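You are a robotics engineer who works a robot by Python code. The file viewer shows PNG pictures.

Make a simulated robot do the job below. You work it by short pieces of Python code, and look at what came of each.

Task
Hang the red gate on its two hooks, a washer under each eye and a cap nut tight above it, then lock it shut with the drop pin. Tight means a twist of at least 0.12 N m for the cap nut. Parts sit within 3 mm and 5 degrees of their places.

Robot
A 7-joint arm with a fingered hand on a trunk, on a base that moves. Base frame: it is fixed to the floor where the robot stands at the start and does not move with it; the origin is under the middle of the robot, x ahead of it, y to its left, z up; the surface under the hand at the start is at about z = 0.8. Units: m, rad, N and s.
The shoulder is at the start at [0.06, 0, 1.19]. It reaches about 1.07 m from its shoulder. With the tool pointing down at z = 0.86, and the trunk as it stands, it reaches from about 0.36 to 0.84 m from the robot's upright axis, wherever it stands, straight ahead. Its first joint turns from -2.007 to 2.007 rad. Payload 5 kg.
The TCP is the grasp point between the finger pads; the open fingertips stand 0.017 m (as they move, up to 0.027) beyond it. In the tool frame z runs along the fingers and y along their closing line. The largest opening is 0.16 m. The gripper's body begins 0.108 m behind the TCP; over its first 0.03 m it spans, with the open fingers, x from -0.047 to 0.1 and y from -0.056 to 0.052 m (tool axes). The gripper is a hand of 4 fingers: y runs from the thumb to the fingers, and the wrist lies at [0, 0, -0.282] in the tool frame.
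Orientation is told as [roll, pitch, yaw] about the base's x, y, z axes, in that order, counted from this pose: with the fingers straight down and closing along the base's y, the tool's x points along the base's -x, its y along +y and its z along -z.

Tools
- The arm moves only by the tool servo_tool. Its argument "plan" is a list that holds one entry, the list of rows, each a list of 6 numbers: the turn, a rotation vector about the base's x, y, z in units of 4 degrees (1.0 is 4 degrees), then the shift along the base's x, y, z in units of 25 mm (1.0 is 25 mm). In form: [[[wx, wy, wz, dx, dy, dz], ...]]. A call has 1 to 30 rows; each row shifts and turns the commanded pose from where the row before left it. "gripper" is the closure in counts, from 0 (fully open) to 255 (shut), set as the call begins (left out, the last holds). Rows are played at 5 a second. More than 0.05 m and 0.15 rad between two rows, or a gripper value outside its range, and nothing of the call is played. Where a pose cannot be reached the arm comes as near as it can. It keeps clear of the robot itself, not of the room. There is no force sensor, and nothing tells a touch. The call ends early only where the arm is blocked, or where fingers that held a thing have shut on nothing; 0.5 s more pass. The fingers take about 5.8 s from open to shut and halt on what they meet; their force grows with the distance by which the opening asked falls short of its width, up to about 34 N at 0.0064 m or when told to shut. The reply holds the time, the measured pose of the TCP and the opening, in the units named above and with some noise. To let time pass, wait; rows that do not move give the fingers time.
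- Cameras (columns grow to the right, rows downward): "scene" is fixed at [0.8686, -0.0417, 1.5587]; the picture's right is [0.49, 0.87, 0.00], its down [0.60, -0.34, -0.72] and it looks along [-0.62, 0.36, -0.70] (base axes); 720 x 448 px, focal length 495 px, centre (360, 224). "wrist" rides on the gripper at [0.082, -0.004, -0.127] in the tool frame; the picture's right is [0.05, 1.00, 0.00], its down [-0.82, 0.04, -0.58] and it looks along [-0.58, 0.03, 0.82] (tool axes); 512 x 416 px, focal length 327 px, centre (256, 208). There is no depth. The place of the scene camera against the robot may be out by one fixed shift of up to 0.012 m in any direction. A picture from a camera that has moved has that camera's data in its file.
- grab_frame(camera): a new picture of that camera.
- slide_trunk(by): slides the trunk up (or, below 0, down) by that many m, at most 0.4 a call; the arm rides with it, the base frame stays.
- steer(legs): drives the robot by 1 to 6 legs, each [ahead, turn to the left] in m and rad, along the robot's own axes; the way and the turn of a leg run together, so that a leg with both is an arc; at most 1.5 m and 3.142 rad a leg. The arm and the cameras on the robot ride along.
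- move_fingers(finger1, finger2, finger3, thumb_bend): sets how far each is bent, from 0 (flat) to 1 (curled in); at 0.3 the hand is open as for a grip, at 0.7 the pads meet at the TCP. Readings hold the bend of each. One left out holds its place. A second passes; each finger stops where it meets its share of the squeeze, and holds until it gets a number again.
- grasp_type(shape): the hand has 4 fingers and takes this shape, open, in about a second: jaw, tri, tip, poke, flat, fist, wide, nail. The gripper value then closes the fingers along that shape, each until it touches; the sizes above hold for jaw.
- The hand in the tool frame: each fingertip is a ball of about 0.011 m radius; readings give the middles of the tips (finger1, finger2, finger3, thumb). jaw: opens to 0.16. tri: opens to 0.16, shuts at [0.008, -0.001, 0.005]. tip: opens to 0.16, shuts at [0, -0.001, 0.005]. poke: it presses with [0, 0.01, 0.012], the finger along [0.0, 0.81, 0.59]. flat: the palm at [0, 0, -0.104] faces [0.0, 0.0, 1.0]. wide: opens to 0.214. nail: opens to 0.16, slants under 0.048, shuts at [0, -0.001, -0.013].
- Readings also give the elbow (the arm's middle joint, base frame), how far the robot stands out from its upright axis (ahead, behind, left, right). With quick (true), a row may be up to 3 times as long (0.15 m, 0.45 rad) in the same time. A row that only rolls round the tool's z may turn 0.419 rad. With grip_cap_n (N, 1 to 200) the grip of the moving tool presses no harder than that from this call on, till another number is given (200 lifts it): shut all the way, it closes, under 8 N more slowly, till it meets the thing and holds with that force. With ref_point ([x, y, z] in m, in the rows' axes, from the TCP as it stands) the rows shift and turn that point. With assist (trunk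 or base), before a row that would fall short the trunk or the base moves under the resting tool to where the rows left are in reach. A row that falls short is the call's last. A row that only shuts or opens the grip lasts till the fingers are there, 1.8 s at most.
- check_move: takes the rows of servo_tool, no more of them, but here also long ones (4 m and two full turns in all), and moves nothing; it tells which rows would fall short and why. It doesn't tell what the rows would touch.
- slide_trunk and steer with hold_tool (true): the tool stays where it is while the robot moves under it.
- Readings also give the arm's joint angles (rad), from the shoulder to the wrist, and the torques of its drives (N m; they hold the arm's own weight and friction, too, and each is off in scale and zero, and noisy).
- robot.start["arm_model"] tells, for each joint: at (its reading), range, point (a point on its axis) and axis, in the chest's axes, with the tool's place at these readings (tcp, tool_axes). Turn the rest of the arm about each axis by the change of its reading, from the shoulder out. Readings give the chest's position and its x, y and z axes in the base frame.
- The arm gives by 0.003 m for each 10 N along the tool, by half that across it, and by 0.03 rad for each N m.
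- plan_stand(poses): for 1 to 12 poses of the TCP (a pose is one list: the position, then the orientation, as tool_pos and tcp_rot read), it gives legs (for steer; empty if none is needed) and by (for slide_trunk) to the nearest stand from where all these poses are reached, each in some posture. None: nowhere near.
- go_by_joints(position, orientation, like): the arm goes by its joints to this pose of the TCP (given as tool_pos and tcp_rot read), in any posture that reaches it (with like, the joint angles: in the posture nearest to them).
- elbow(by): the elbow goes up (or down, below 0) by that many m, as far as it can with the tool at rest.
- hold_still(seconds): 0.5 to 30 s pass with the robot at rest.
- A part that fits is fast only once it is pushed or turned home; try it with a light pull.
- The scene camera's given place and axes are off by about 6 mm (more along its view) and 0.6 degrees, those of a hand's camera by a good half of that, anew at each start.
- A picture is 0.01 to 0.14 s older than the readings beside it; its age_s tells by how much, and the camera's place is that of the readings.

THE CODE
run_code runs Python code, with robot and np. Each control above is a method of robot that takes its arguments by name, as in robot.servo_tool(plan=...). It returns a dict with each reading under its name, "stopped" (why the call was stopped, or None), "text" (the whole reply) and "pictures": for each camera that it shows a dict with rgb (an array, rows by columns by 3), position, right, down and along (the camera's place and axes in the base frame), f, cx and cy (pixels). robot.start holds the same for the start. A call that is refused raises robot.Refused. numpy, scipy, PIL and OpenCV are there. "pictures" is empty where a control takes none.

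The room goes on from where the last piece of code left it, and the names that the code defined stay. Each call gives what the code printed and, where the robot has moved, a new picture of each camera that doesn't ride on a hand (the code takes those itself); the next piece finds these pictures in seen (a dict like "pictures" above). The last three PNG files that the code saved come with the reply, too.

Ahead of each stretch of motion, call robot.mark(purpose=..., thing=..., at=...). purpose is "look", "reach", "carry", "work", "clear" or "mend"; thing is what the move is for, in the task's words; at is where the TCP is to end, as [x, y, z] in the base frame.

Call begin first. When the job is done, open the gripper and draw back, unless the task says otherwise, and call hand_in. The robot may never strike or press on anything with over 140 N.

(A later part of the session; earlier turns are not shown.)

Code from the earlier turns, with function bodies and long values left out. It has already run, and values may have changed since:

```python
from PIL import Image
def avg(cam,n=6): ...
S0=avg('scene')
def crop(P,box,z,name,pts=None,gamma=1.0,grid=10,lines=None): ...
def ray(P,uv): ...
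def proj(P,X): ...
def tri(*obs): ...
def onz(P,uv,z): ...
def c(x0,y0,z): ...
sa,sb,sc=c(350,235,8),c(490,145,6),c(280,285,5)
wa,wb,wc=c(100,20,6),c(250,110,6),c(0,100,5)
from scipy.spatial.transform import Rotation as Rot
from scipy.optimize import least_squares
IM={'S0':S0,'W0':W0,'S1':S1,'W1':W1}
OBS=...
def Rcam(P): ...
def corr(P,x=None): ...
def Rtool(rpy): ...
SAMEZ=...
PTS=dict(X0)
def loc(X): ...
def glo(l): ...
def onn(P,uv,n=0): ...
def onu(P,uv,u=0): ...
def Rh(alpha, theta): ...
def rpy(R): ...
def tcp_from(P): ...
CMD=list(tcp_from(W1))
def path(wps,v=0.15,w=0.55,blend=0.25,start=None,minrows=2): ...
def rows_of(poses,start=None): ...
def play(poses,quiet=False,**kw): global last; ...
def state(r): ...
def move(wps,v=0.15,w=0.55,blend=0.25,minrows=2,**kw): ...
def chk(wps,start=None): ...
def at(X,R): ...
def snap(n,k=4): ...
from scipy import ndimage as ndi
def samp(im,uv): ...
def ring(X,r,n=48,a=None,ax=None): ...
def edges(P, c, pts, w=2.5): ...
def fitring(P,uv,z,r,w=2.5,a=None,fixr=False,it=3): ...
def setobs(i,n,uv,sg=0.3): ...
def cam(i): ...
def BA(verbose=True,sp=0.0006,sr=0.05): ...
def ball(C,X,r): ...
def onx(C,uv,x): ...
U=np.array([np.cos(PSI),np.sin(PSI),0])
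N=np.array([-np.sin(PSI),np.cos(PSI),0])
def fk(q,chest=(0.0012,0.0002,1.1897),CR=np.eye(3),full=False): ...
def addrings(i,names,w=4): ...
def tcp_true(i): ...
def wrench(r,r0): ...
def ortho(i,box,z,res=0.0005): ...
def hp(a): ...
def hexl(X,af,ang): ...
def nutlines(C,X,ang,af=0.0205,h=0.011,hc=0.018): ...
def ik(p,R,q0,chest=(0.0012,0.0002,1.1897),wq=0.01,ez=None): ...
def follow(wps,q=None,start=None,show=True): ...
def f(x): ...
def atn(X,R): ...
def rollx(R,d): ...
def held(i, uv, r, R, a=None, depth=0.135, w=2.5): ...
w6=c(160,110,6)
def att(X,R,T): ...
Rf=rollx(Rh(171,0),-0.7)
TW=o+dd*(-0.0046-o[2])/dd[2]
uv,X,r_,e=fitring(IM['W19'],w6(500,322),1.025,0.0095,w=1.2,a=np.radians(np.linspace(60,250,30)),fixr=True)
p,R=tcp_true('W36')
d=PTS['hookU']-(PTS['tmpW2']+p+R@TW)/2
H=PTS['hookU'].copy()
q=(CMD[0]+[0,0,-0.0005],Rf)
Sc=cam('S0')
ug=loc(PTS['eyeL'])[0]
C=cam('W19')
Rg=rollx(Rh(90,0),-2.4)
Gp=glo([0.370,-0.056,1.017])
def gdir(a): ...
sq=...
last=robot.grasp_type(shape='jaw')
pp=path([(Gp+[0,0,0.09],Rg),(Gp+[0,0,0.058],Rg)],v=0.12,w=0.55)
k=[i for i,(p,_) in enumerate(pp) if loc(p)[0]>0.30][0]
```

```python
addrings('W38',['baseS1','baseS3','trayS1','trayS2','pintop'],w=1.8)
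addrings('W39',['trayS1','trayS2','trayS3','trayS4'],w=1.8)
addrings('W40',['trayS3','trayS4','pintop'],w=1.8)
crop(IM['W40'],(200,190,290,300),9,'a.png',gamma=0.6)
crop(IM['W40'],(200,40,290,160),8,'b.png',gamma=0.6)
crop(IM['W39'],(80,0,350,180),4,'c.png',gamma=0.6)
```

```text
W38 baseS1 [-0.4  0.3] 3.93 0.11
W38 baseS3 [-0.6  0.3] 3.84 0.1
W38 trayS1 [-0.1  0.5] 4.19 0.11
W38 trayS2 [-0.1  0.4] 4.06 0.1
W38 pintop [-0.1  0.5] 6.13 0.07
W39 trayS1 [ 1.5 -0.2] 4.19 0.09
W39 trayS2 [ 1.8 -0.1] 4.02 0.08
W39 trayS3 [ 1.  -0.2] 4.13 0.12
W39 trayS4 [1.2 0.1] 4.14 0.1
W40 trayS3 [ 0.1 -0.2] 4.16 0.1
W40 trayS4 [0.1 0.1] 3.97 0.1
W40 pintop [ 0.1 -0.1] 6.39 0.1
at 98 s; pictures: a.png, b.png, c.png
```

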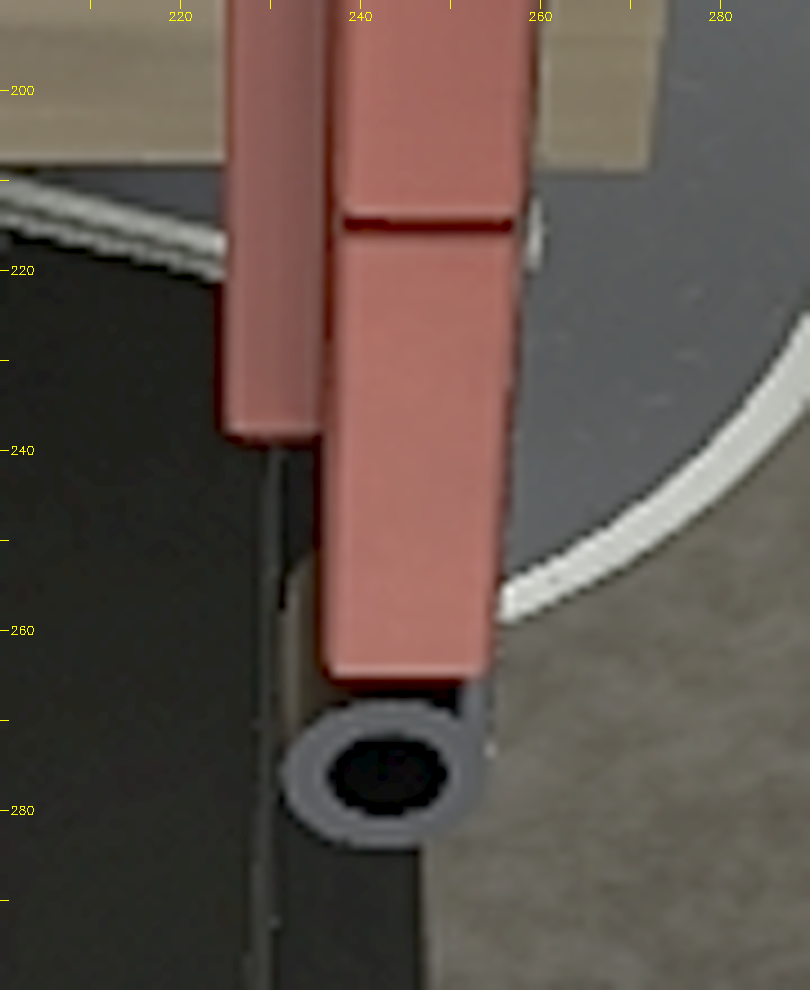

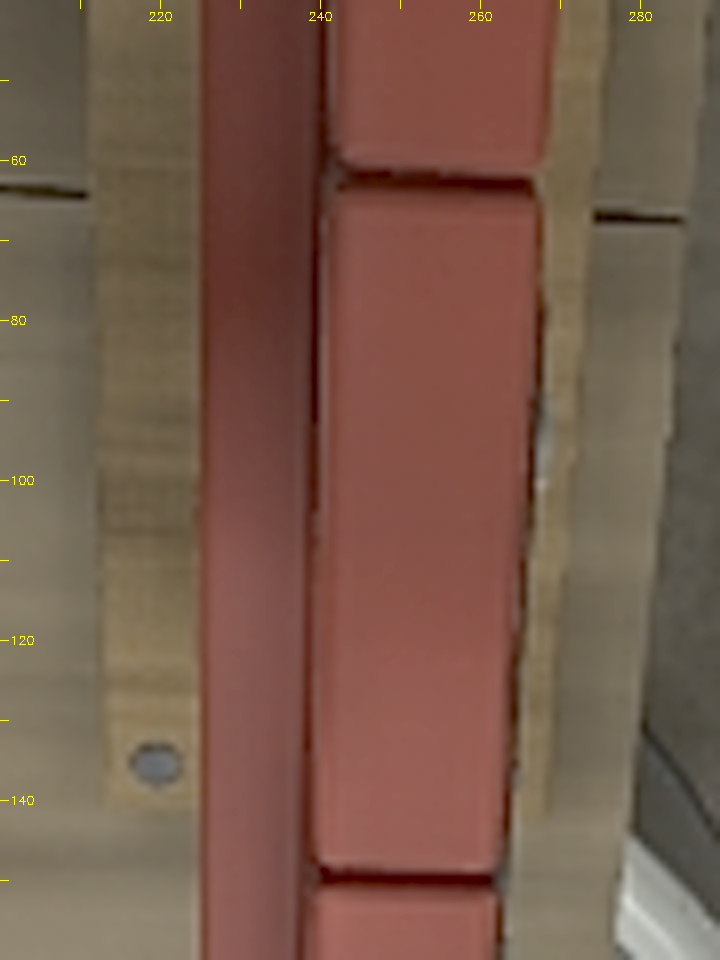

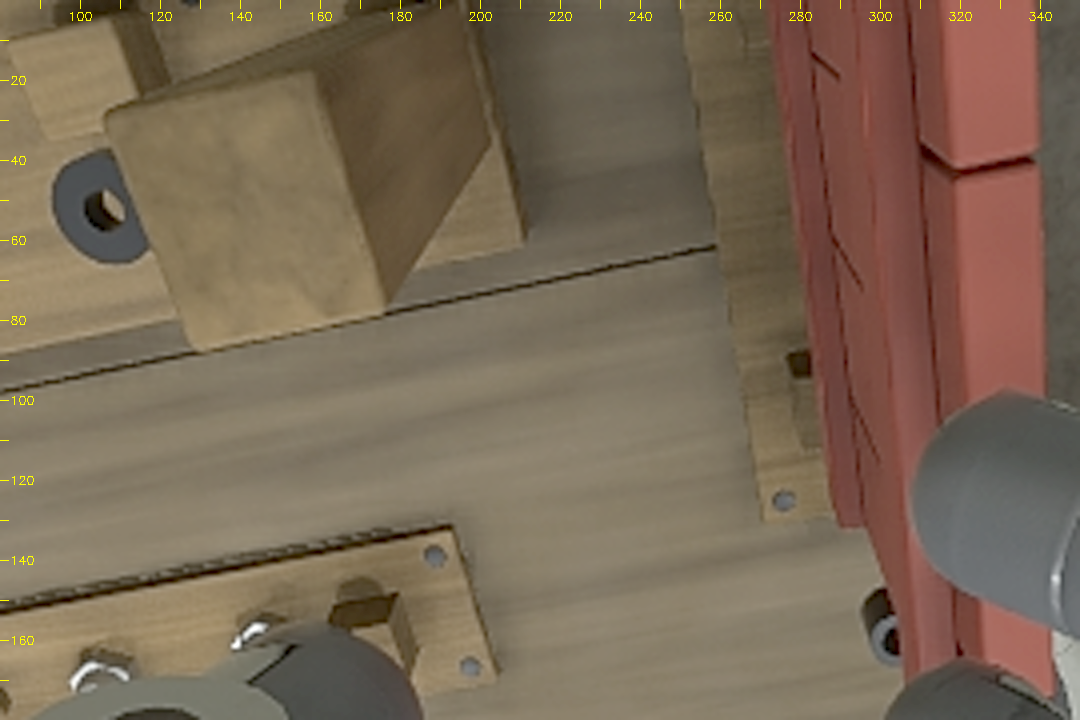

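```python
a9,b8,c4=c(200,190,9),c(200,40,8),c(80,0,4);w19=c(220,260,6)
setobs('W40','eyeU',a9(387,774),0.3);setobs('S0','eyeU',fitring(S0,sc(73,63),1.021,0.0055,w=1)[0],0.3)
setobs('S0','eyeL',fitring(S0,sc(118,359),0.87,0.0055,w=1)[0],0.3)
setobs('W19','eyeL',w19(102,619),0.4);setobs('W39','eyeL',c4(895,641),0.6)
setobs('W39','keeper',c4(104,210),0.4)
setobs('W39','standS2',c4(784,500),0.4);setobs('W40','standS2',b8(156,764),0.4);setobs('W0','standS2',wc(331,106),0.4);setobs('W19','standS2',w19(154,344),0.4)
setobs('W40','gGap3',b8(436,181),0.4);setobs('W39','gGap3',c4(995,166),0.5);setobs('S0','gGap3',sc(518,398),0.4)
setobs('W40','gGap2',b8(407,878),0.4);setobs('S0','gGap2',sc(389,286),0.4)
setobs('W40','gGap1',a9(428,224),0.4);setobs('S0','gGap1',sc(267,183),0.4)
setobs('W40','gGap0',a9(406,680),0.4);setobs('S0','gGap0',sc(157,87),0.5)
SAMEZ.append(['gGap0','gGap1','gGap2','gGap3'])
setobs('W39','postL1',c4(195,356),1);setobs('W39','postL4',c4(387,313),1);setobs('W39','postL3',c4(316,66),1);setobs('W39','postL2',c4(101,108),1)
BA(['eye','gGap','latch','keeper','hook','postL'],sp=0.001)
p,R=tcp_true('W40');print('true-cmd',p-CMD[0])
C=cam('W40');zt_=PTS['gGap2'][2]
print('plank',loc(onz(C,b8(308,850),zt_)),loc(onz(C,b8(511,850),zt_)),'batten',loc(onz(C,b8(200,850),1.022)),'strap',loc(onz(C,a9(490,700),1.021)))
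print('eye radii',fitring(IM['W40'],a9(387,774),PTS['eyeU'][2],0.0055,w=1)[2],fitring(IM['W40'],a9(387,774),PTS['eyeU'][2],0.0095,w=1)[2],'keeper',fitring(IM['W39'],c4(104,210),0.961,0.0045,w=1)[2])
```

```text
cost 61.1182670534522 n 331
S [ 0.0011 -0.0036  0.0096 -0.0046 -0.0144 -0.0075] [0.0012 0.0011 0.0013 0.0013 0.0013 0.0013]
W [0.0046 0.0012 0.0055 0.0021 0.0034 0.0075] [0.0003 0.0003 0.0006 0.0007 0.0007 0.0012]
{'W0': [-0.1, 0.3, 0.1], 'W10': [0.0, -0.6, -0.2], 'W11': [-0.1, -0.2, 0.6], 'W12': [0.5, 0.4, -0.1], 'W13': [-0.2, -0.1, -0.3], 'W14': [-1.3, 1.0, 0.4], 'W15': [0.1, 0.5, -0.3], 'W16': [-0.1, -0.7, 0.4], 'W19': [0.2, -0.0, 0.7], 'W2': [0.8, -0.0, -0.4], 'W20': [-1.0, -0.9, -0.3], 'W21': [0.8, 0.9, -0.3], 'W22': [-0.2, -0.4, 0.4], 'W25': [1.0, 1.1, -0.3], 'W28': [-0.1, -0.9, 0.1], 'W3': [0.3, 1.5, 0.8], 'W30': [0.7, -0.9, 0.3], 'W31': [-0.7, -0.9, -0.7], 'W32': [-1.2, -0.5, -0.1], 'W33': [0.1, -0.5, 0.0], 'W36': [0.3, 0.3, -0.3], 'W38': [-0.1, -0.4, -0.7], 'W39': [0.3, 0.8, 1.3], 'W4': [0.1, 0.0, -0.6], 'W40': [-0.2, 0.3, -0.5], 'W5': [1.0, -0.8, 0.4], 'W7': [-0.9, -1.4, -0.3], 'W8': [-0.9, 0.8, 0.1], 'W9': [0.4, 1.1, 0.2]}
eyeL [0.4613 0.0793 0.8687] [ 0.3732 -0.1706  0.8687] [0.6 0.6 0.9] {'W0': (0.4, -0.1), 'S0': (0.1, -0.0), 'W19': (-0.1, 0.1), 'W39': (0.7, 0.0)}
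eyeU [0.4616 0.0792 1.0193] [ 0.3733 -0.1704  1.0193] [1.1 0.6 1.3] {'W40': (-0.0, 0.0), 'S0': (0.0, 0.1)}
gGap0 [0.4971 0.09   1.0445] [ 0.3732 -0.1333  1.0445] [1.  0.6 1.1] {'W40': (-0.0, -0.1), 'S0': (-0.3, -0.1)}
gGap1 [0.5368 0.1019 1.0444] [ 0.3734 -0.0918  1.0444] [0.8 0.6 1.1] {'W40': (0.0, 0.0), 'S0': (0.1, -0.0)}
gGap2 [0.5768 0.1138 1.0445] [ 0.3736 -0.0501  1.0445] [0.7 0.6 1.1] {'W40': (-0.1, -0.1), 'S0': (-0.2, 0.1)}
gGap3 [0.6167 0.126  1.0444] [ 0.3735 -0.0084  1.0444] [0.6 0.5 1.1] {'W40': (-0.1, -0.0), 'W39': (0.3, -0.0), 'S0': (0.1, -0.2)}
hookL [0.5165 0.486  0.9113] [-0.0001  0.0001  0.9113] [0.3 0.4 0.8] {'S0': (-0.0, 0.2), 'W0': (-0.0, 0.0), 'W2': (0.1, 0.6), 'W25': (-0.1, 0.1), 'W22': (0.2, -0.2)}
hookU [0.5166 0.4859 1.0606] [-0.      0.0001  1.0606] [0.3 0.4 0.6] {'S0': (0.1, -0.4), 'W0': (-0.1, -0.2), 'W19': (0.7, 0.2), 'W21': (-0.1, -0.1), 'W20': (-0.1, -0.0), 'W22': (-0.0, 0.0), 'W36': (-0.5, 0.7)}
keeper [0.5815 0.2718 0.9615] [0.2237 0.0002 0.9615] [0.5 0.5 0.8] {'W19': (0.6, 0.3), 'W0': (0.4, -0.1), 'W39': (0.1, 0.1)}
latch [0.6761 0.1436 0.9457] [0.3738 0.0535 0.9457] [0.8 0.8 1.1] {'S0': (-0.1, -0.0), 'W0': (0.2, 0.1)}
postL1 [0.5714 0.2433 1.01  ] [ 0.248  -0.0177  1.01  ] [0.6 0.6 0.7] {'S0': (-0.2, -0.2), 'W0': (-0.3, 0.2), 'W19': (-0.6, -0.4), 'W39': (-0.2, -1.1)}
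postL2 [0.6047 0.2534 1.01  ] [0.2481 0.0171 1.01  ] [0.6 0.6 0.7] {'S0': (0.4, 0.3), 'W0': (-0.3, 0.1), 'W19': (0.6, -0.3), 'W39': (-0.0, 2.3)}
postL3 [0.6146 0.2216 1.01  ] [0.2814 0.0173 1.01  ] [0.6 0.6 0.7] {'S0': (0.1, 0.3), 'W0': (-0.4, -0.0), 'W19': (0.1, -0.2), 'W39': (-0.6, 0.6)}
postL4 [0.5812 0.2121 1.0099] [ 0.2808 -0.0175  1.0099] [0.6 0.6 0.7] {'S0': (-0.2, -0.3), 'W0': (-0.4, 0.1), 'W19': (-0.1, -0.3), 'W39': (-0.4, -0.6)}
true-cmd [-0.0001  0.0004  0.0009]
plank [ 0.3673 -0.0484  1.0445] [ 0.3802 -0.048   1.0445] batten [ 0.3597 -0.0589  1.022 ] strap [ 0.3817 -0.1595  1.021 ]
eye radii 0.005379993176171399 0.009126968112282646 keeper 0.003624347120450764
at 98 s; pictures: none, as the robot has not moved
```

```python
print(loc(onn(cam('W40'),a9(270,440),-0.130)))
Gp=glo([0.3715,-0.056,1.014])
pp=path([(Gp,Rg)],v=0.07)
play(pp,quiet=True,gripper=185)
play([pp[-1]]*7,gripper=255,grip_cap_n=25);snap(41)
crop(IM['W41'],(0,0,512,416),2,'a.png',gamma=0.6,grid=20,pts=proj(cam('W41'),list(PTS.values())))
crop(IM['S41'],(270,270,450,448),5,'b.png',gamma=0.6,pts=proj(cam('S41'),list(PTS.values())))
```

```text
[ 0.3629 -0.13    1.0216]
t 102.5 tcp loc [ 0.3728 -0.0566  1.0139] err mm [-0.2 -1.4 -0.1] rot err deg [ 0.11 -0.09  0.22] read-cam [ 2.2 -0.4  0. ]
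  grip 0.0185 bend [0.66, 0.66, 0.66, 0.66] tips [[0.0307, 0.0201, 0.0063], [0.0008, 0.0201, 0.0062], [-0.03, 0.0188, 0.0056], [0.0, -0.0205, 0.0041]] 
  q [0.696, 1.501, 1.763, 1.852, 2.445, -2.206, 0.08] tau [-0.5, -25.84, 13.4, -1.34, -0.25, -0.09, -0.04] elbow [0.3804, -0.2133, 1.2249] chest [0.0003, 0.0004, 1.19]
at 103 s; pictures: scene, a.png, b.png
```

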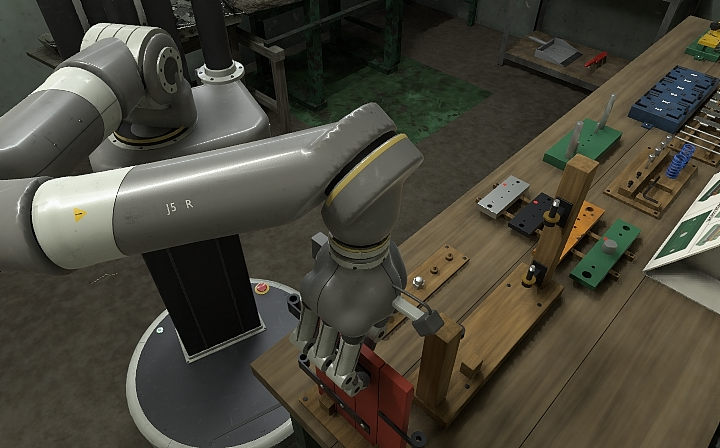

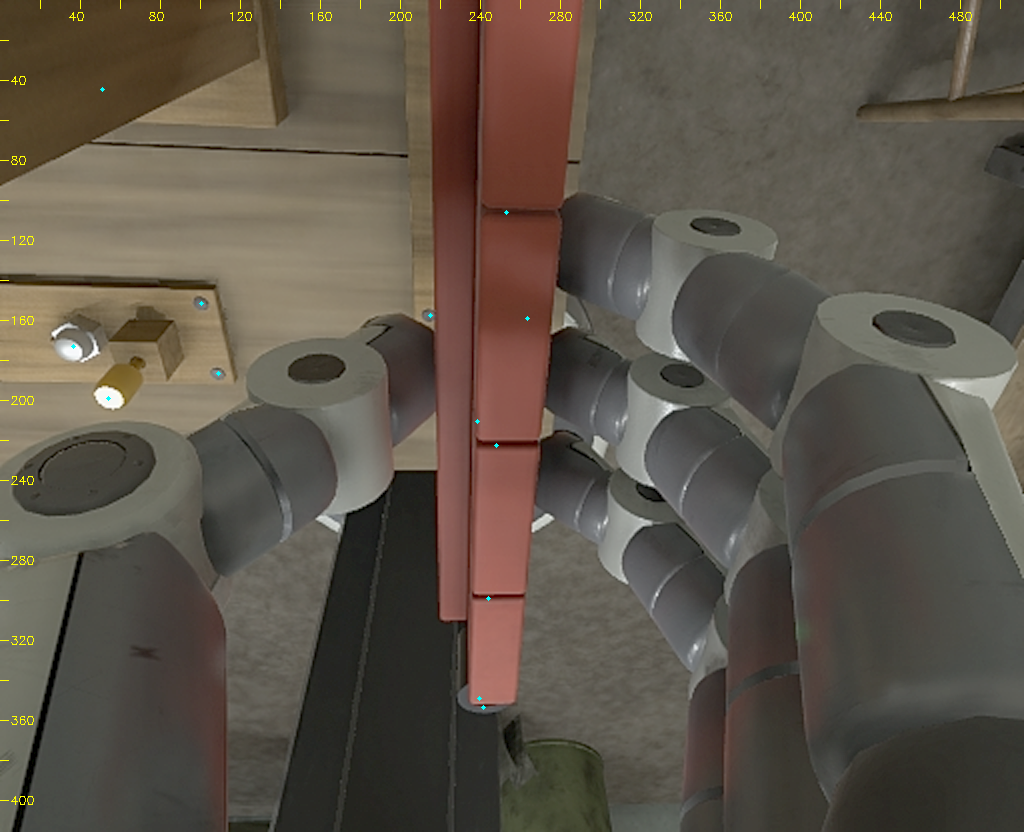

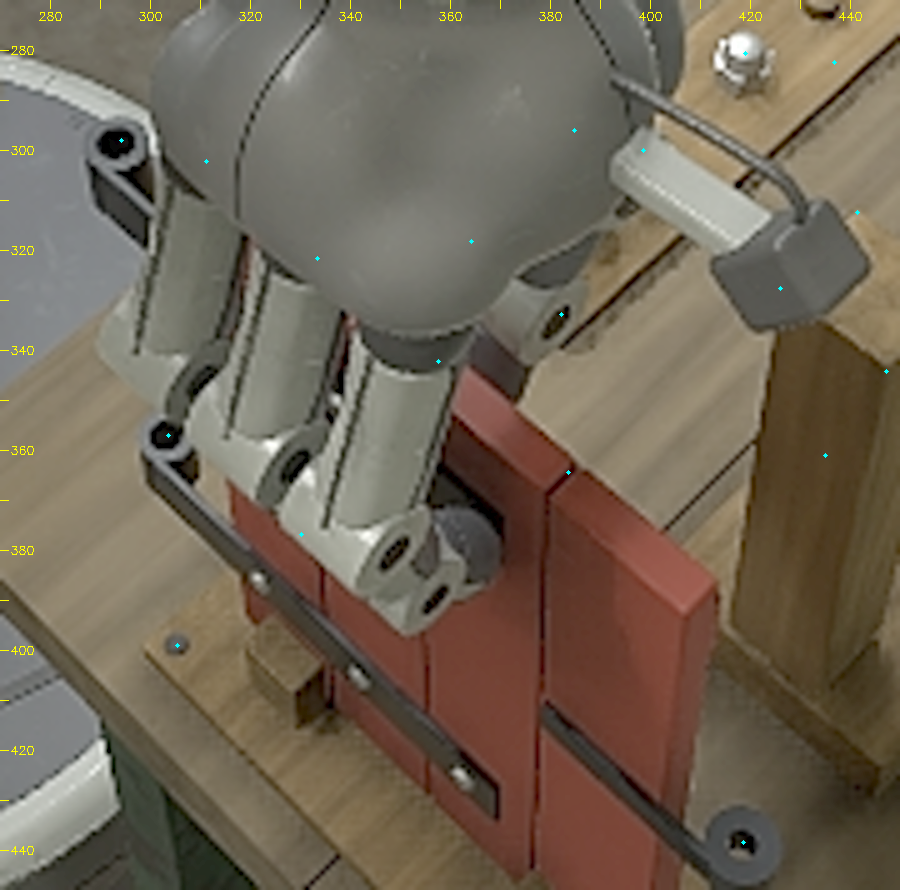

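```python
AG=125
def Rgate(ag): return rollx(Rh(ag+180,0),-2.4)
LE=0.1142
robot.mark(purpose='carry',thing='red gate',at=[float(v) for v in H+LE*gdir(AG)+[0,0,1.044]])
move([(CMD[0]+[0,0,0.085],Rg)],v=0.06);snap(42)
crop(IM['W42'],(0,0,512,416),2,'a.png',gamma=0.6,grid=20)
sh=np.array([0,0,0.085])
crop(IM['S42'],(260,240,460,448),5,'b.png',gamma=0.6,pts=proj(cam('S42'),[PTS[n]+sh for n in('eyeU','eyeL','latch','gGap3')]))
wps=[(glo([0.35,-0.16,1.10]),Rgate(-105)),(glo([0.24,-0.20,1.10]),Rgate(-150)),(glo([0.05,-0.20,1.10]),Rgate(-205)),(H+(LE+0.06)*gdir(AG-5)+[0,0,1.097],Rgate(AG)),(H+(LE+0.005)*gdir(AG)+[0,0,1.095],Rgate(AG))]
pp=path(wps,v=0.12,w=0.5,blend=0.35)
def dbox(P,b): return np.hypot(np.maximum(np.maximum(b[0]-P[:,0],P[:,0]-b[1]),0),np.maximum(np.maximum(b[2]-P[:,1],P[:,1]-b[3]),0)).min()
print(len(pp),[(round(dbox(loc(p+np.linspace(-0.125,0.122,30)[:,None]*R[:,0]),(0.214,0.282,-0.018,0.018)),3),round(dbox(loc(p+np.linspace(-0.125,0.122,30)[:,None]*R[:,0]),(-0.075,-0.038,-0.018,0.018)),3)) for p,R in pp])
chk(wps)
```

```text
t 104.8 tcp loc [ 0.371  -0.0554  1.1004] err mm [0.4 0.7 1.4] rot err deg [0.01 0.04 0.27] read-cam [ 0.1 -1.  -0.9]
  grip 0.0179 bend [0.66, 0.66, 0.66, 0.66] tips [[0.0299, 0.019, 0.0059], [0.0008, 0.0201, 0.0062], [-0.03, 0.0188, 0.0056], [0.0, -0.0205, 0.0041]] 
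  q [0.688, 1.318, 1.822, 1.763, 2.653, -2.248, 0.07] tau [-1.11, -26.52, 13.81, -4.18, -0.27, -0.14, 0.04] elbow [0.3696, -0.2073, 1.2928] chest [0.0014, 0.001, 1.1886]
34 [(np.float64(0.088), np.float64(0.408)), (np.float64(0.084), np.float64(0.403)), (np.float64(0.075), np.float64(0.394)), (np.float64(0.063), np.float64(0.383)), (np.float64(0.05), np.float64(0.37)), (np.float64(0.036), np.float64(0.354)), (np.float64(0.032), np.float64(0.335)), (np.float64(0.041), np.float64(0.314)), (np.float64(0.051), np.float64(0.291)), (np.float64(0.063), np.float64(0.27)), (np.float64(0.077), np.float64(0.251)), (np.float64(0.096), np.float64(0.235)), (np.float64(0.118), np.float64(0.221)), (np.float64(0.141), np.float64(0.208)), (np.float64(0.161), np.float64(0.198)), (np.float64(0.176), np.float64(0.189)), (np.float64(0.184), np.float64(0.185)), (np.float64(0.187), np.float64(0.184)), (np.float64(0.185), np.float64(0.187)), (np.float64(0.174), np.float64(0.194)), (np.float64(0.162), np.float64(0.203)), (np.float64(0.15), np.float64(0.207)), (np.float64(0.141), np.float64(0.205)), (np.float64(0.136), np.float64(0.195)), (np.float64(0.137), np.float64(0.178)), (np.float64(0.145), np.float64(0.155)), (np.float64(0.16), np.float64(0.128)), (np.float64(0.182), np.float64(0.098)), (np.float64(0.202), np.float64(0.069)), (np.float64(0.214), np.float64(0.046)), (np.float64(0.218), np.float64(0.031)), (np.float64(0.215), np.float64(0.025)), (np.float64(0.212), np.float64(0.022)), (np.float64(0.211), np.float64(0.021))]
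every row is in reach
fingertips at the last pose, as now bent (base frame): [[0.381, 0.55, 1.09], [0.41, 0.541, 1.09], [0.438, 0.531, 1.09], [0.397, 0.502, 1.09]]
at 105 s; pictures: scene, a.png, b.png
```

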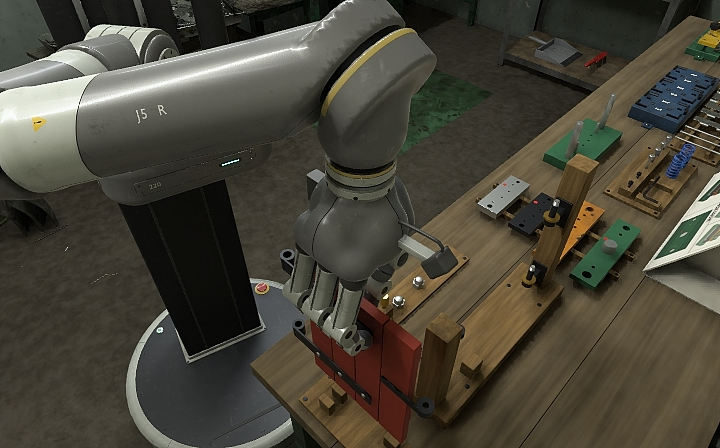

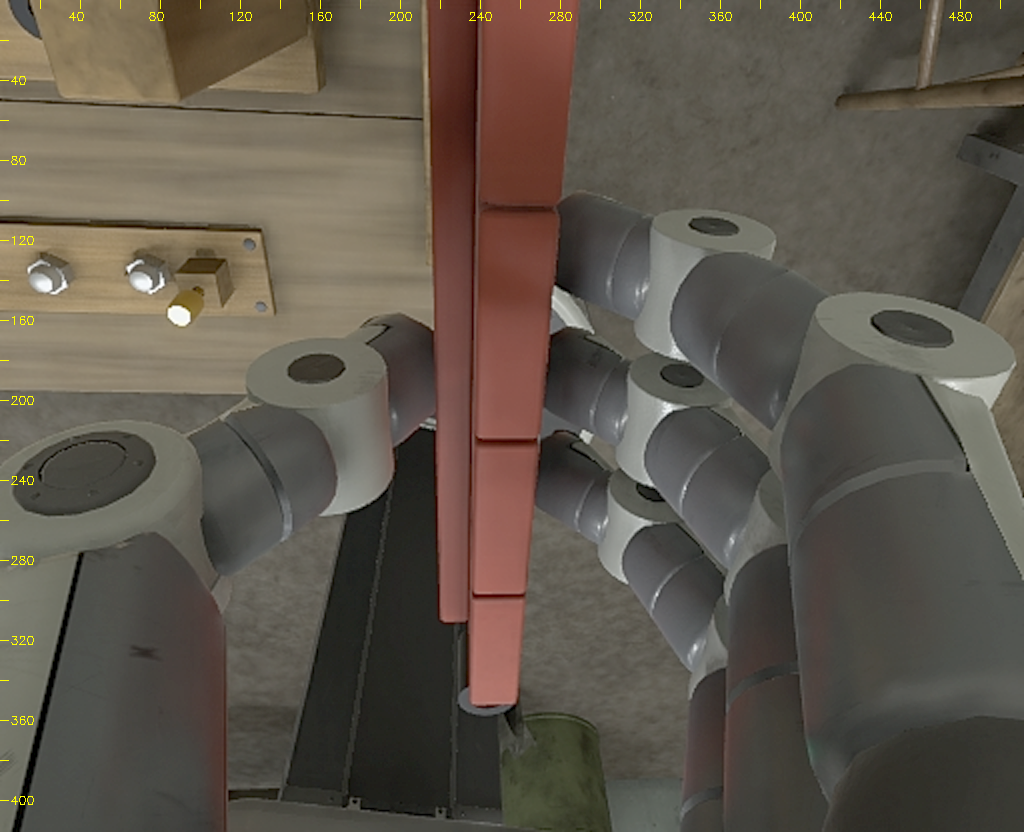

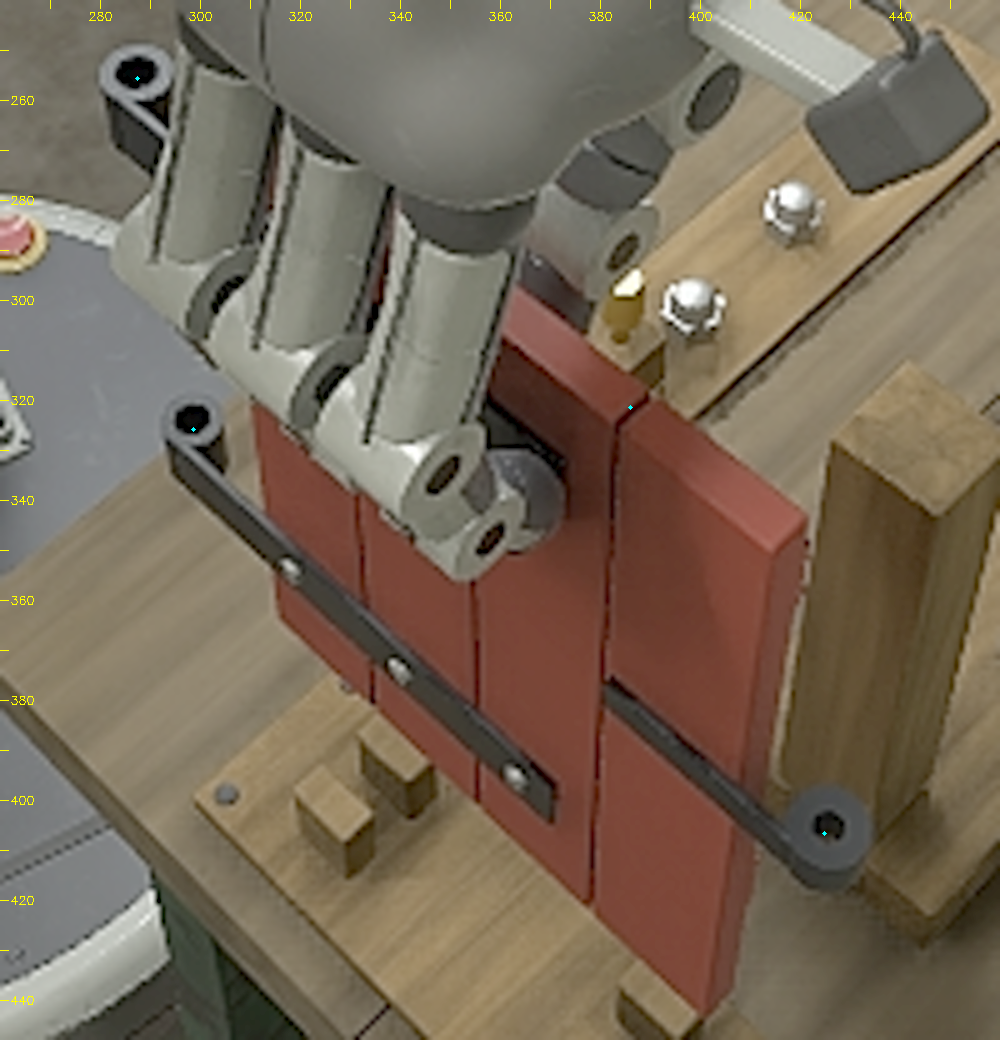

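```python
play(pp[:26]);snap(43)
if not last['stopped']:
    play(pp[26:]);snap(44)
    crop(IM['W43'],(0,0,512,416),2,'c.png',gamma=0.6,grid=20,pts=proj(cam('W43'),list(PTS.values())))
    crop(IM['W44'],(0,0,512,416),2,'a.png',gamma=0.6,grid=20,pts=proj(cam('W44'),list(PTS.values())))
    crop(IM['S44'],(490,150,600,300),7,'b.png',gamma=0.5)
```

```text
t 110.5 tcp loc [ 0.0001 -0.1817  1.0997] err mm [ 0.4 -0.2  0.8] rot err deg [-0.03 -0.08  0.06] read-cam [ 1.2  0.1 -0.6]
  grip 0.0179 bend [0.66, 0.66, 0.66, 0.65] tips [[0.0299, 0.019, 0.0059], [-0.0001, 0.0191, 0.0066], [-0.03, 0.0188, 0.0056], [0.0, -0.0205, 0.0041]] 
  q [-0.068, 1.438, 1.923, 1.826, 2.635, -2.353, -1.248] tau [-1.02, -27.68, 14.57, -2.88, -0.33, 0.05, -0.05] elbow [0.4377, 0.0627, 1.2515] chest [0.0002, -0.0006, 1.1895]
t 112.5 tcp loc [-0.0687 -0.0968  1.0944] err mm [ 0.7  0.6 -0.6] rot err deg [ 0.1  -0.29  0.25] read-cam [-0.  -1.8 -0.4]
  grip 0.0181 bend [0.66, 0.66, 0.66, 0.65] tips [[0.0299, 0.019, 0.0059], [-0.0001, 0.0191, 0.0066], [-0.03, 0.0188, 0.0056], [0.0, -0.0205, 0.0041]] 
  q [-0.271, 1.463, 1.899, 1.433, 2.512, -2.384, -1.773] tau [-0.69, -33.39, 13.93, -0.28, -0.18, 0.24, 0.09] elbow [0.4212, 0.1383, 1.2417] chest [-0.0005, 0.0015, 1.1885]
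at 112 s; pictures: scene, c.png, a.png, b.png
```

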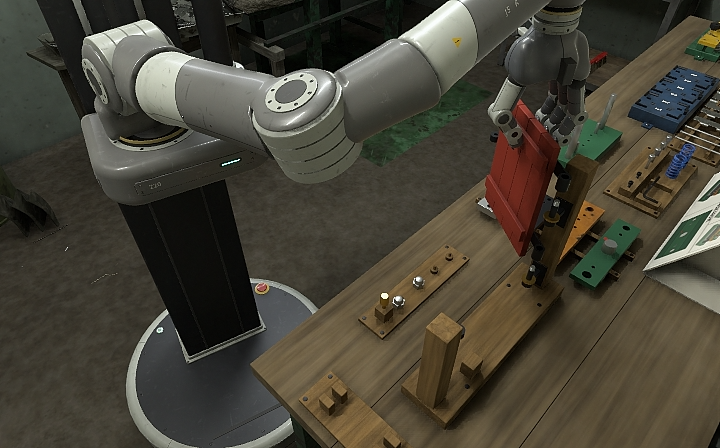

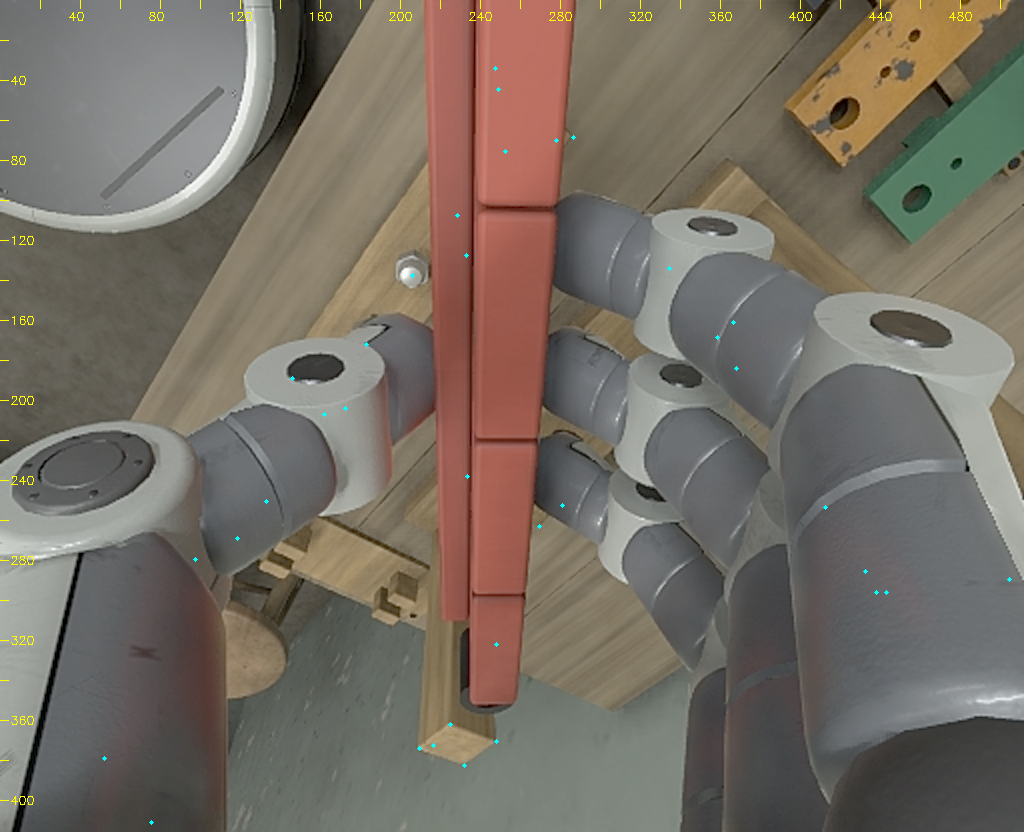

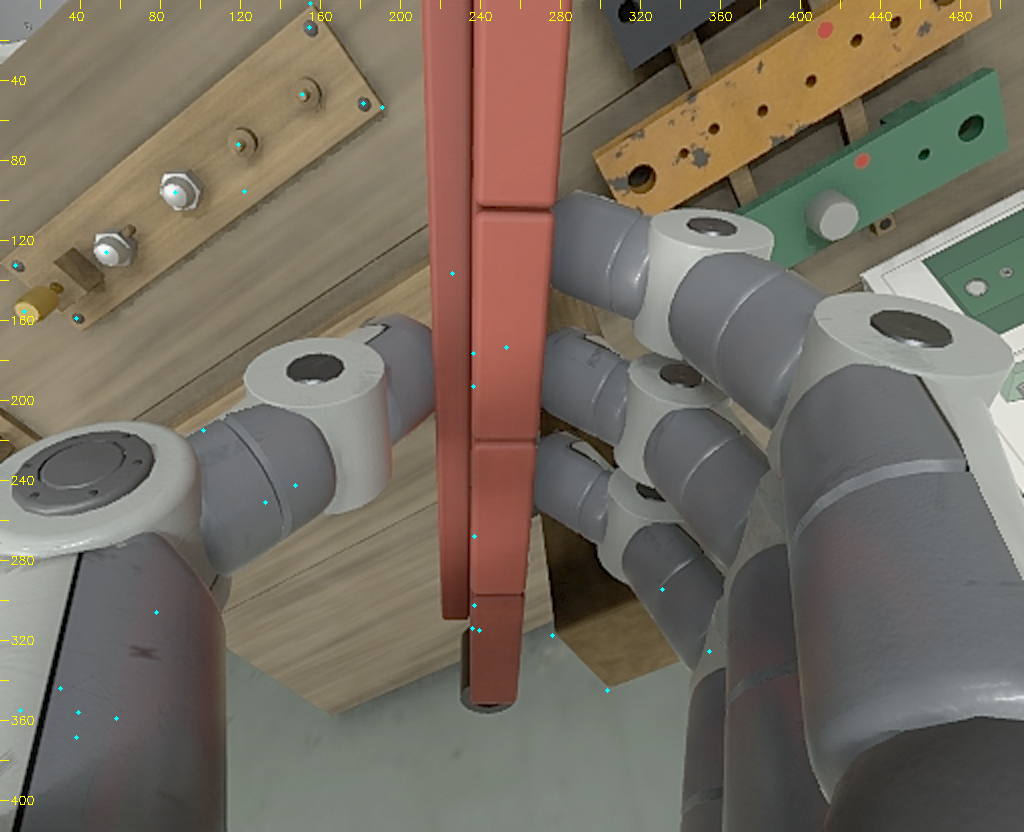

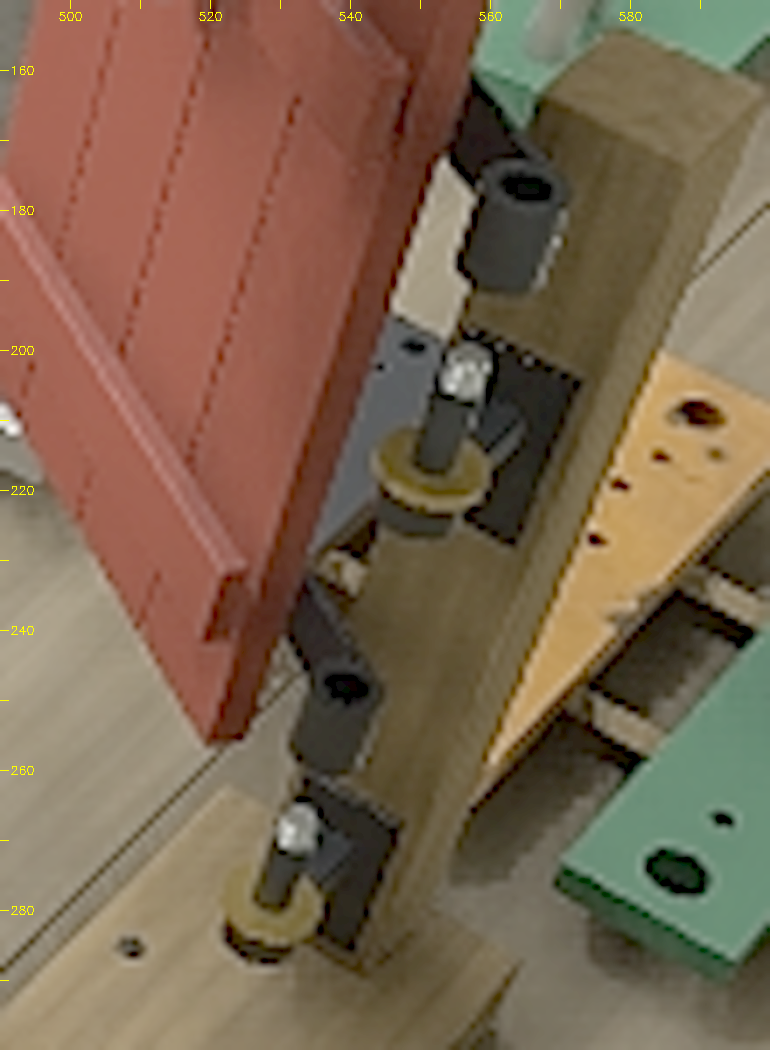

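```python
addrings('W44',['trayS1','trayS2','trayS3','trayS4','pintop'],w=1.8)
setobs('W44','postH3',(554/2,632/2),1.5);setobs('W44','postH2',(608/2,688/2),1.5)
BA(['hook'],sp=0.001)
def strip(i,boxes,z,name,gamma=0.6,**kw):
    out=[]
    for b in boxes:
        ii=i if len(b)==4 else b[4]
        crop(IM[ii],b[:4],z,'/tmp/t.bmp',gamma=gamma,**kw);out.append(np.array(Image.open('/tmp/t.bmp')))
    w_=max(o.shape[1] for o in out)
    Image.fromarray(np.vstack([np.pad(o,((0,0),(0,w_-o.shape[1]),(0,0))) for o in out])).save(name)
strip('W44',[(210,94,290,114),(210,210,290,230),(210,288,290,308),(210,340,290,360)],12,'a.png')
strip('S44',[(545,165,580,225),(518,238,553,290)],10,'b.png',gamma=0.5)
crop(IM['S44'],(465,90,585,265),6,'c.png',gamma=0.5)
```

```text
W44 trayS1 [0.8 0.7] 3.94 0.08
W44 trayS2 [0.8 0.6] 3.9 0.09
W44 trayS3 [1.4 0.5] 3.97 0.09
W44 trayS4 [1.3 0.5] 3.92 0.09
W44 pintop [1.7 0.5] 6.02 0.08
cost 212.39655584574672 n 345
S [ 0.0012 -0.0034  0.0098 -0.0045 -0.0144 -0.0077] [0.0012 0.0011 0.0013 0.0013 0.0013 0.0013]
W [0.0047 0.0012 0.0054 0.0023 0.0033 0.0073] [0.0003 0.0003 0.0006 0.0007 0.0007 0.0011]
{'W0': [0.2, 0.2, -0.1], 'W10': [0.0, -0.6, -0.2], 'W11': [-0.1, -0.2, 0.6], 'W12': [0.5, 0.5, -0.1], 'W13': [-0.2, -0.1, -0.3], 'W14': [-1.3, 1.0, 0.4], 'W15': [0.1, 0.6, -0.3], 'W16': [-0.1, -0.7, 0.4], 'W19': [0.2, -0.1, 0.6], 'W2': [0.9, -0.1, -0.4], 'W20': [-1.0, -1.1, -0.5], 'W21': [0.8, 0.9, -0.3], 'W22': [-0.2, -0.4, 0.4], 'W25': [1.1, 1.1, -0.3], 'W28': [-0.1, -0.9, 0.0], 'W3': [0.4, 1.5, 0.8], 'W30': [0.7, -0.9, 0.3], 'W31': [-0.6, -0.9, -0.7], 'W32': [-1.2, -0.5, -0.1], 'W33': [0.2, -0.5, 0.0], 'W36': [0.3, 0.4, -0.4], 'W38': [-0.1, -0.3, -0.8], 'W39': [0.3, 0.7, 1.2], 'W4': [0.1, 0.1, -0.6], 'W40': [-0.2, 0.3, -0.5], 'W44': [-0.8, 0.2, 1.0],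 'W5': [1.1, -0.8, 0.4], 'W7': [-0.9, -1.4, -0.3], 'W8': [-0.8, 0.8, 0.0], 'W9': [0.4, 1.1, 0.2]}
hookL [0.5166 0.486  0.9114] [-0.0001  0.0001  0.9114] [0.3 0.3 0.8] {'S0': (0.0, 0.1), 'W0': (0.0, 0.0), 'W2': (0.1, 0.7), 'W25': (-0.1, 0.1), 'W22': (0.2, -0.1)}
hookU [0.5166 0.4859 1.0607] [0.     0.0001 1.0607] [0.3 0.3 0.6] {'S0': (0.1, -0.5), 'W0': (-0.0, -0.2), 'W19': (0.6, 0.2), 'W21': (-0.1, -0.1), 'W20': (-0.1, -0.1), 'W22': (-0.0, 0.0), 'W36': (-0.5, 0.6)}
at 112 s; pictures: a.png, b.png, c.png
```

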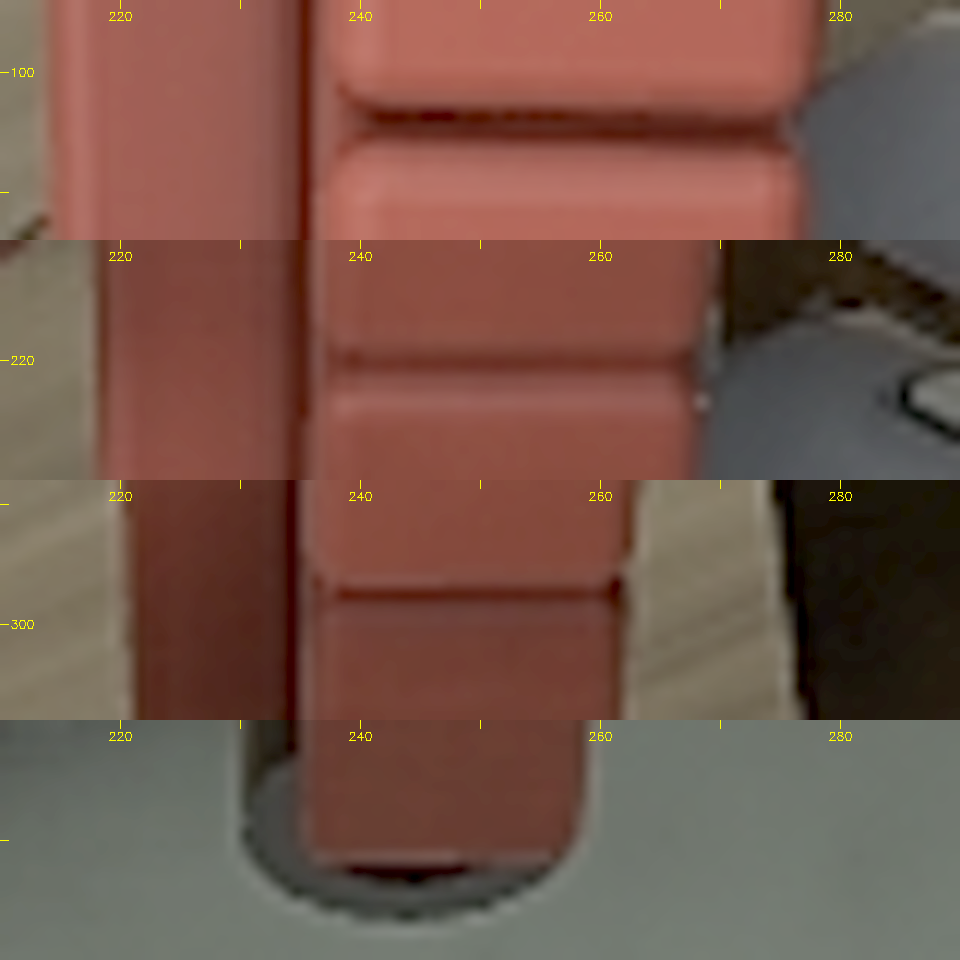

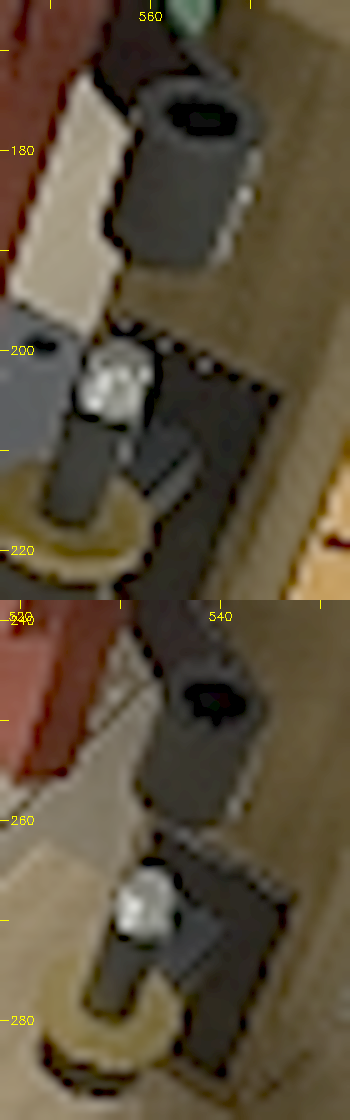

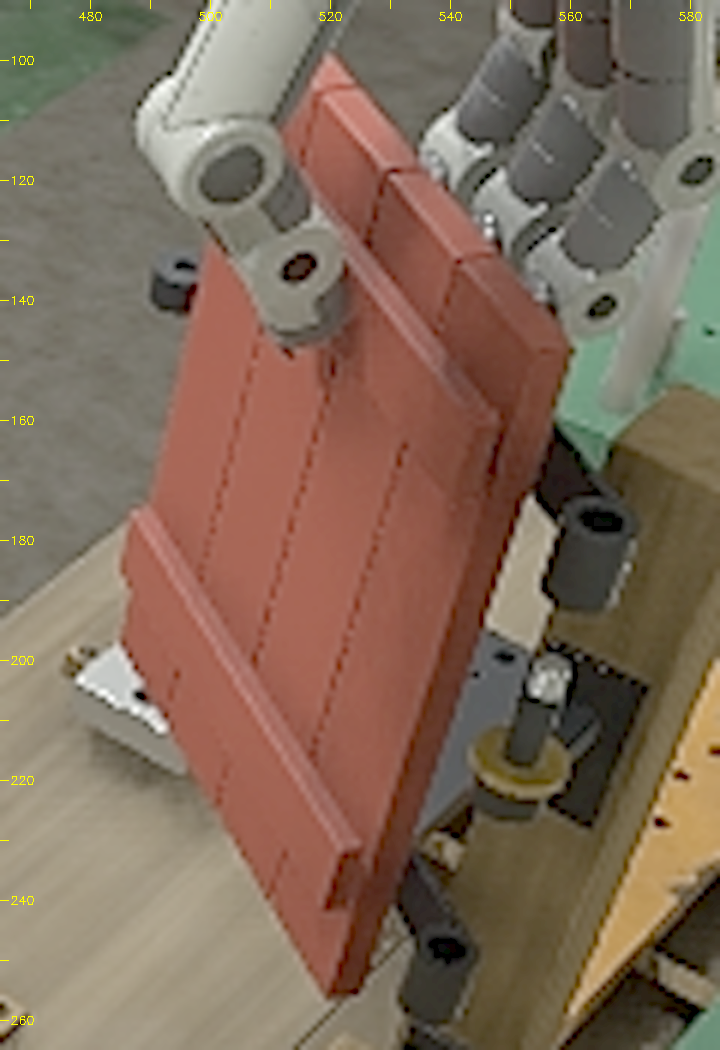

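```python
OBS[:]=[o for o in OBS if not(o[0]=='W44' and o[1].startswith('postH'))]
for uv in((277,316),(304,344)):
    n=min(['postH%d'%i for i in(1,2,3,4)],key=lambda n:np.linalg.norm(proj(cam('W44'),PTS[n])-uv));print(n);setobs('W44',n,uv,1.5)
BA(False,sp=0.001);H=PTS['hookU'].copy();H[2]=0
GM={n:PTS[n]-PTS['eyeU'] for n in('eyeU','eyeL','latch','gGap0','gGap1','gGap2','gGap3')}
GM['eyeL'][:2]=0
def dark(P,uv,r=5):
    g=P['rgb'].mean(-1);x,y=int(uv[0]),int(uv[1]);yy,xx=np.mgrid[y-r:y+r+1,x-r:x+r+1];v=g[yy,xx]
    lo=ndi.uniform_filter(v,2)[r-1:r+2,r-1:r+2].min();hi=np.median(v[(np.hypot(xx+.5-uv[0],(yy+.5-uv[1])*1.4)>r-1.2)&(np.hypot(xx+.5-uv[0],(yy+.5-uv[1])*1.4)<r+.3)])
    w=np.clip((hi*0.9-v)/(hi*0.9-lo),0,1)*(np.hypot(xx+.5-uv[0],(yy+.5-uv[1])*1.4)<r)
    return np.array([(w*(xx+.5)).sum(),(w*(yy+.5)).sum()])/w.sum()
def fitgate(obs,x0):
    def f(x):
        R=Rot.from_rotvec([x[3],x[4],0]).as_matrix()@Rot.from_rotvec([0,0,x[5]]).as_matrix()
        return np.concatenate([(proj(cam(i),x[:3]+R@GM[n])-uv)/sg for i,n,uv,sg in obs])
    s=least_squares(f,x0,x_scale=1e-3);x=s.x
    R=Rot.from_rotvec([x[3],x[4],0]).as_matrix()@Rot.from_rotvec([0,0,x[5]]).as_matrix()
    print('res',s.fun.round(1),'sd',np.sqrt(np.diag(np.linalg.inv(s.jac.T@s.jac))))
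    print('eyeU',loc(x[:3]),'eyeL',loc(x[:3]+R@GM['eyeL']),'tilt',np.degrees(x[3:]))
    return x,R
s44=c(465,90,6)
eU,eL=dark(IM['S44'],(565.1,176.8)),dark(IM['S44'],(539.4,248.3),4);print(eU,eL)
wobs=[('gGap3',(257.4,104.3),1),('gGap2',(252.3,220),1),('gGap1',(248.9,297.4),1),('gGap0',(246.8,352.2),1),('eyeU',(244,348.6),0.8)]
obs=[('W44',)+o for o in wobs]+[('S44','eyeU',eU,0.25),('S44','eyeL',eL,0.25),('S44','gGap0',s44(555,352),0.5),('S44','gGap1',s44(477,257),0.4),('S44','gGap2',s44(404,170),0.4),('S44','gGap3',s44(336,88),0.4),('S44','latch',s44(182,266),0.4)]
gx,gR=fitgate(obs,np.r_[H+[0,0,1.1],0,0,np.radians(145)])
p,R=tcp_true('W44');print('true-cmd',p-CMD[0],'in tool',R.T@(gx[:3]-p),R.T@(gx[:3]+gR@GM['eyeL']-p))
s42=c(260,240,5)
x2,R2=fitgate([('W42','gGap3',(260,104),2),('W42','gGap2',(253.5,219.5),2),('W42','gGap1',(249.3,297.4),2),('W42','gGap0',(247,353),2),('S42','eyeU',dark(IM['S42'],s42(136,72),6),0.25),('S42','eyeL',dark(IM['S42'],s42(192,419)),0.25),('S42','latch',s42(828,826),0.3),('S42','gGap3',s42(634,408),0.4)],np.r_[PTS['eyeU']+sh,0,0,0])
p,R=tcp_from(IM['W42']);print('in tool',R.T@(x2[:3]-p),R.T@(x2[:3]+R2@GM['eyeL']-p))
```

```text
postH4
postH3
cost 62.95474708925735 n 345
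S [ 0.0012 -0.0035  0.0097 -0.0045 -0.0144 -0.0074] [0.0012 0.0011 0.0013 0.0013 0.0013 0.0013]
W [0.0046 0.0011 0.0054 0.002  0.0033 0.0076] [0.0003 0.0003 0.0006 0.0007 0.0007 0.0011]
{'W0': [-0.0, 0.3, -0.1], 'W10': [0.0, -0.6, -0.2], 'W11': [-0.1, -0.2, 0.6], 'W12': [0.5, 0.5, -0.1], 'W13': [-0.2, -0.1, -0.3], 'W14': [-1.3, 1.0, 0.3], 'W15': [0.1, 0.5, -0.3], 'W16': [-0.1, -0.8, 0.4], 'W19': [0.2, -0.0, 0.6], 'W2': [0.9, -0.0, -0.4], 'W20': [-1.0, -0.9, -0.4], 'W21': [0.9, 1.0, -0.3], 'W22': [-0.1, -0.4, 0.4], 'W25': [1.1, 1.1, -0.3], 'W28': [-0.1, -1.0, 0.1], 'W3': [0.4, 1.5, 0.8], 'W30': [0.7, -0.9, 0.3], 'W31': [-0.6, -0.9, -0.7], 'W32': [-1.2, -0.4, -0.1], 'W33': [0.1, -0.4, 0.1], 'W36': [0.3, 0.4, -0.3], 'W38': [-0.1, -0.4, -0.8], 'W39': [0.3, 0.8, 1.2], 'W4': [0.1, 0.0, -0.7], 'W40': [-0.3, 0.3, -0.5], 'W44': [-0.7, -0.4, 0.8], 'W5': [1.1, -0.8, 0.4], 'W7': [-0.9, -1.4, -0.3], 'W8': [-0.8, 0.8, 0.0], 'W9': [0.5, 1.2, 0.1]}
[565.1988 176.7858] [539.5666 248.2219]
res [-0.6 -0.1  0.4  0.7  0.5  0.2  0.2 -0.1  0.9 -0.6 -0.9  0.7  0.   0.5 -0.3 -1.3 -0.2 -0.9  0.1 -0.8  0.1 -0.   0.4  0.9] sd [0.0002 0.0002 0.0003 0.0031 0.0021 0.0022]
eyeU [-0.0065 -0.0029  1.101 ] eyeL [-0.006  -0.0018  0.9504] tilt [ -0.0642  -0.452  145.8124]
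true-cmd [-0.      0.0002  0.0001] in tool [-0.1133  0.0035 -0.0053] [-0.1139 -0.0031  0.1452]
res [-0.7  0.7 -0.1  1.1 -0.1  0.8 -0.5  0.5 -0.4  0.8  0.2 -0.5 -0.1  0.7  0.8  0.4] sd [0.0004 0.0003 0.0005 0.0024 0.0022 0.0019]
eyeU [ 0.3738 -0.1696  1.107 ] eyeL [ 0.3721 -0.1718  0.9564] tilt [0.4047 0.9802 0.3947]
in tool [-0.1141  0.0025 -0.0064] [-0.1161 -0.0055  0.1439]
at 112 s; pictures: none, as the robot has not moved
```

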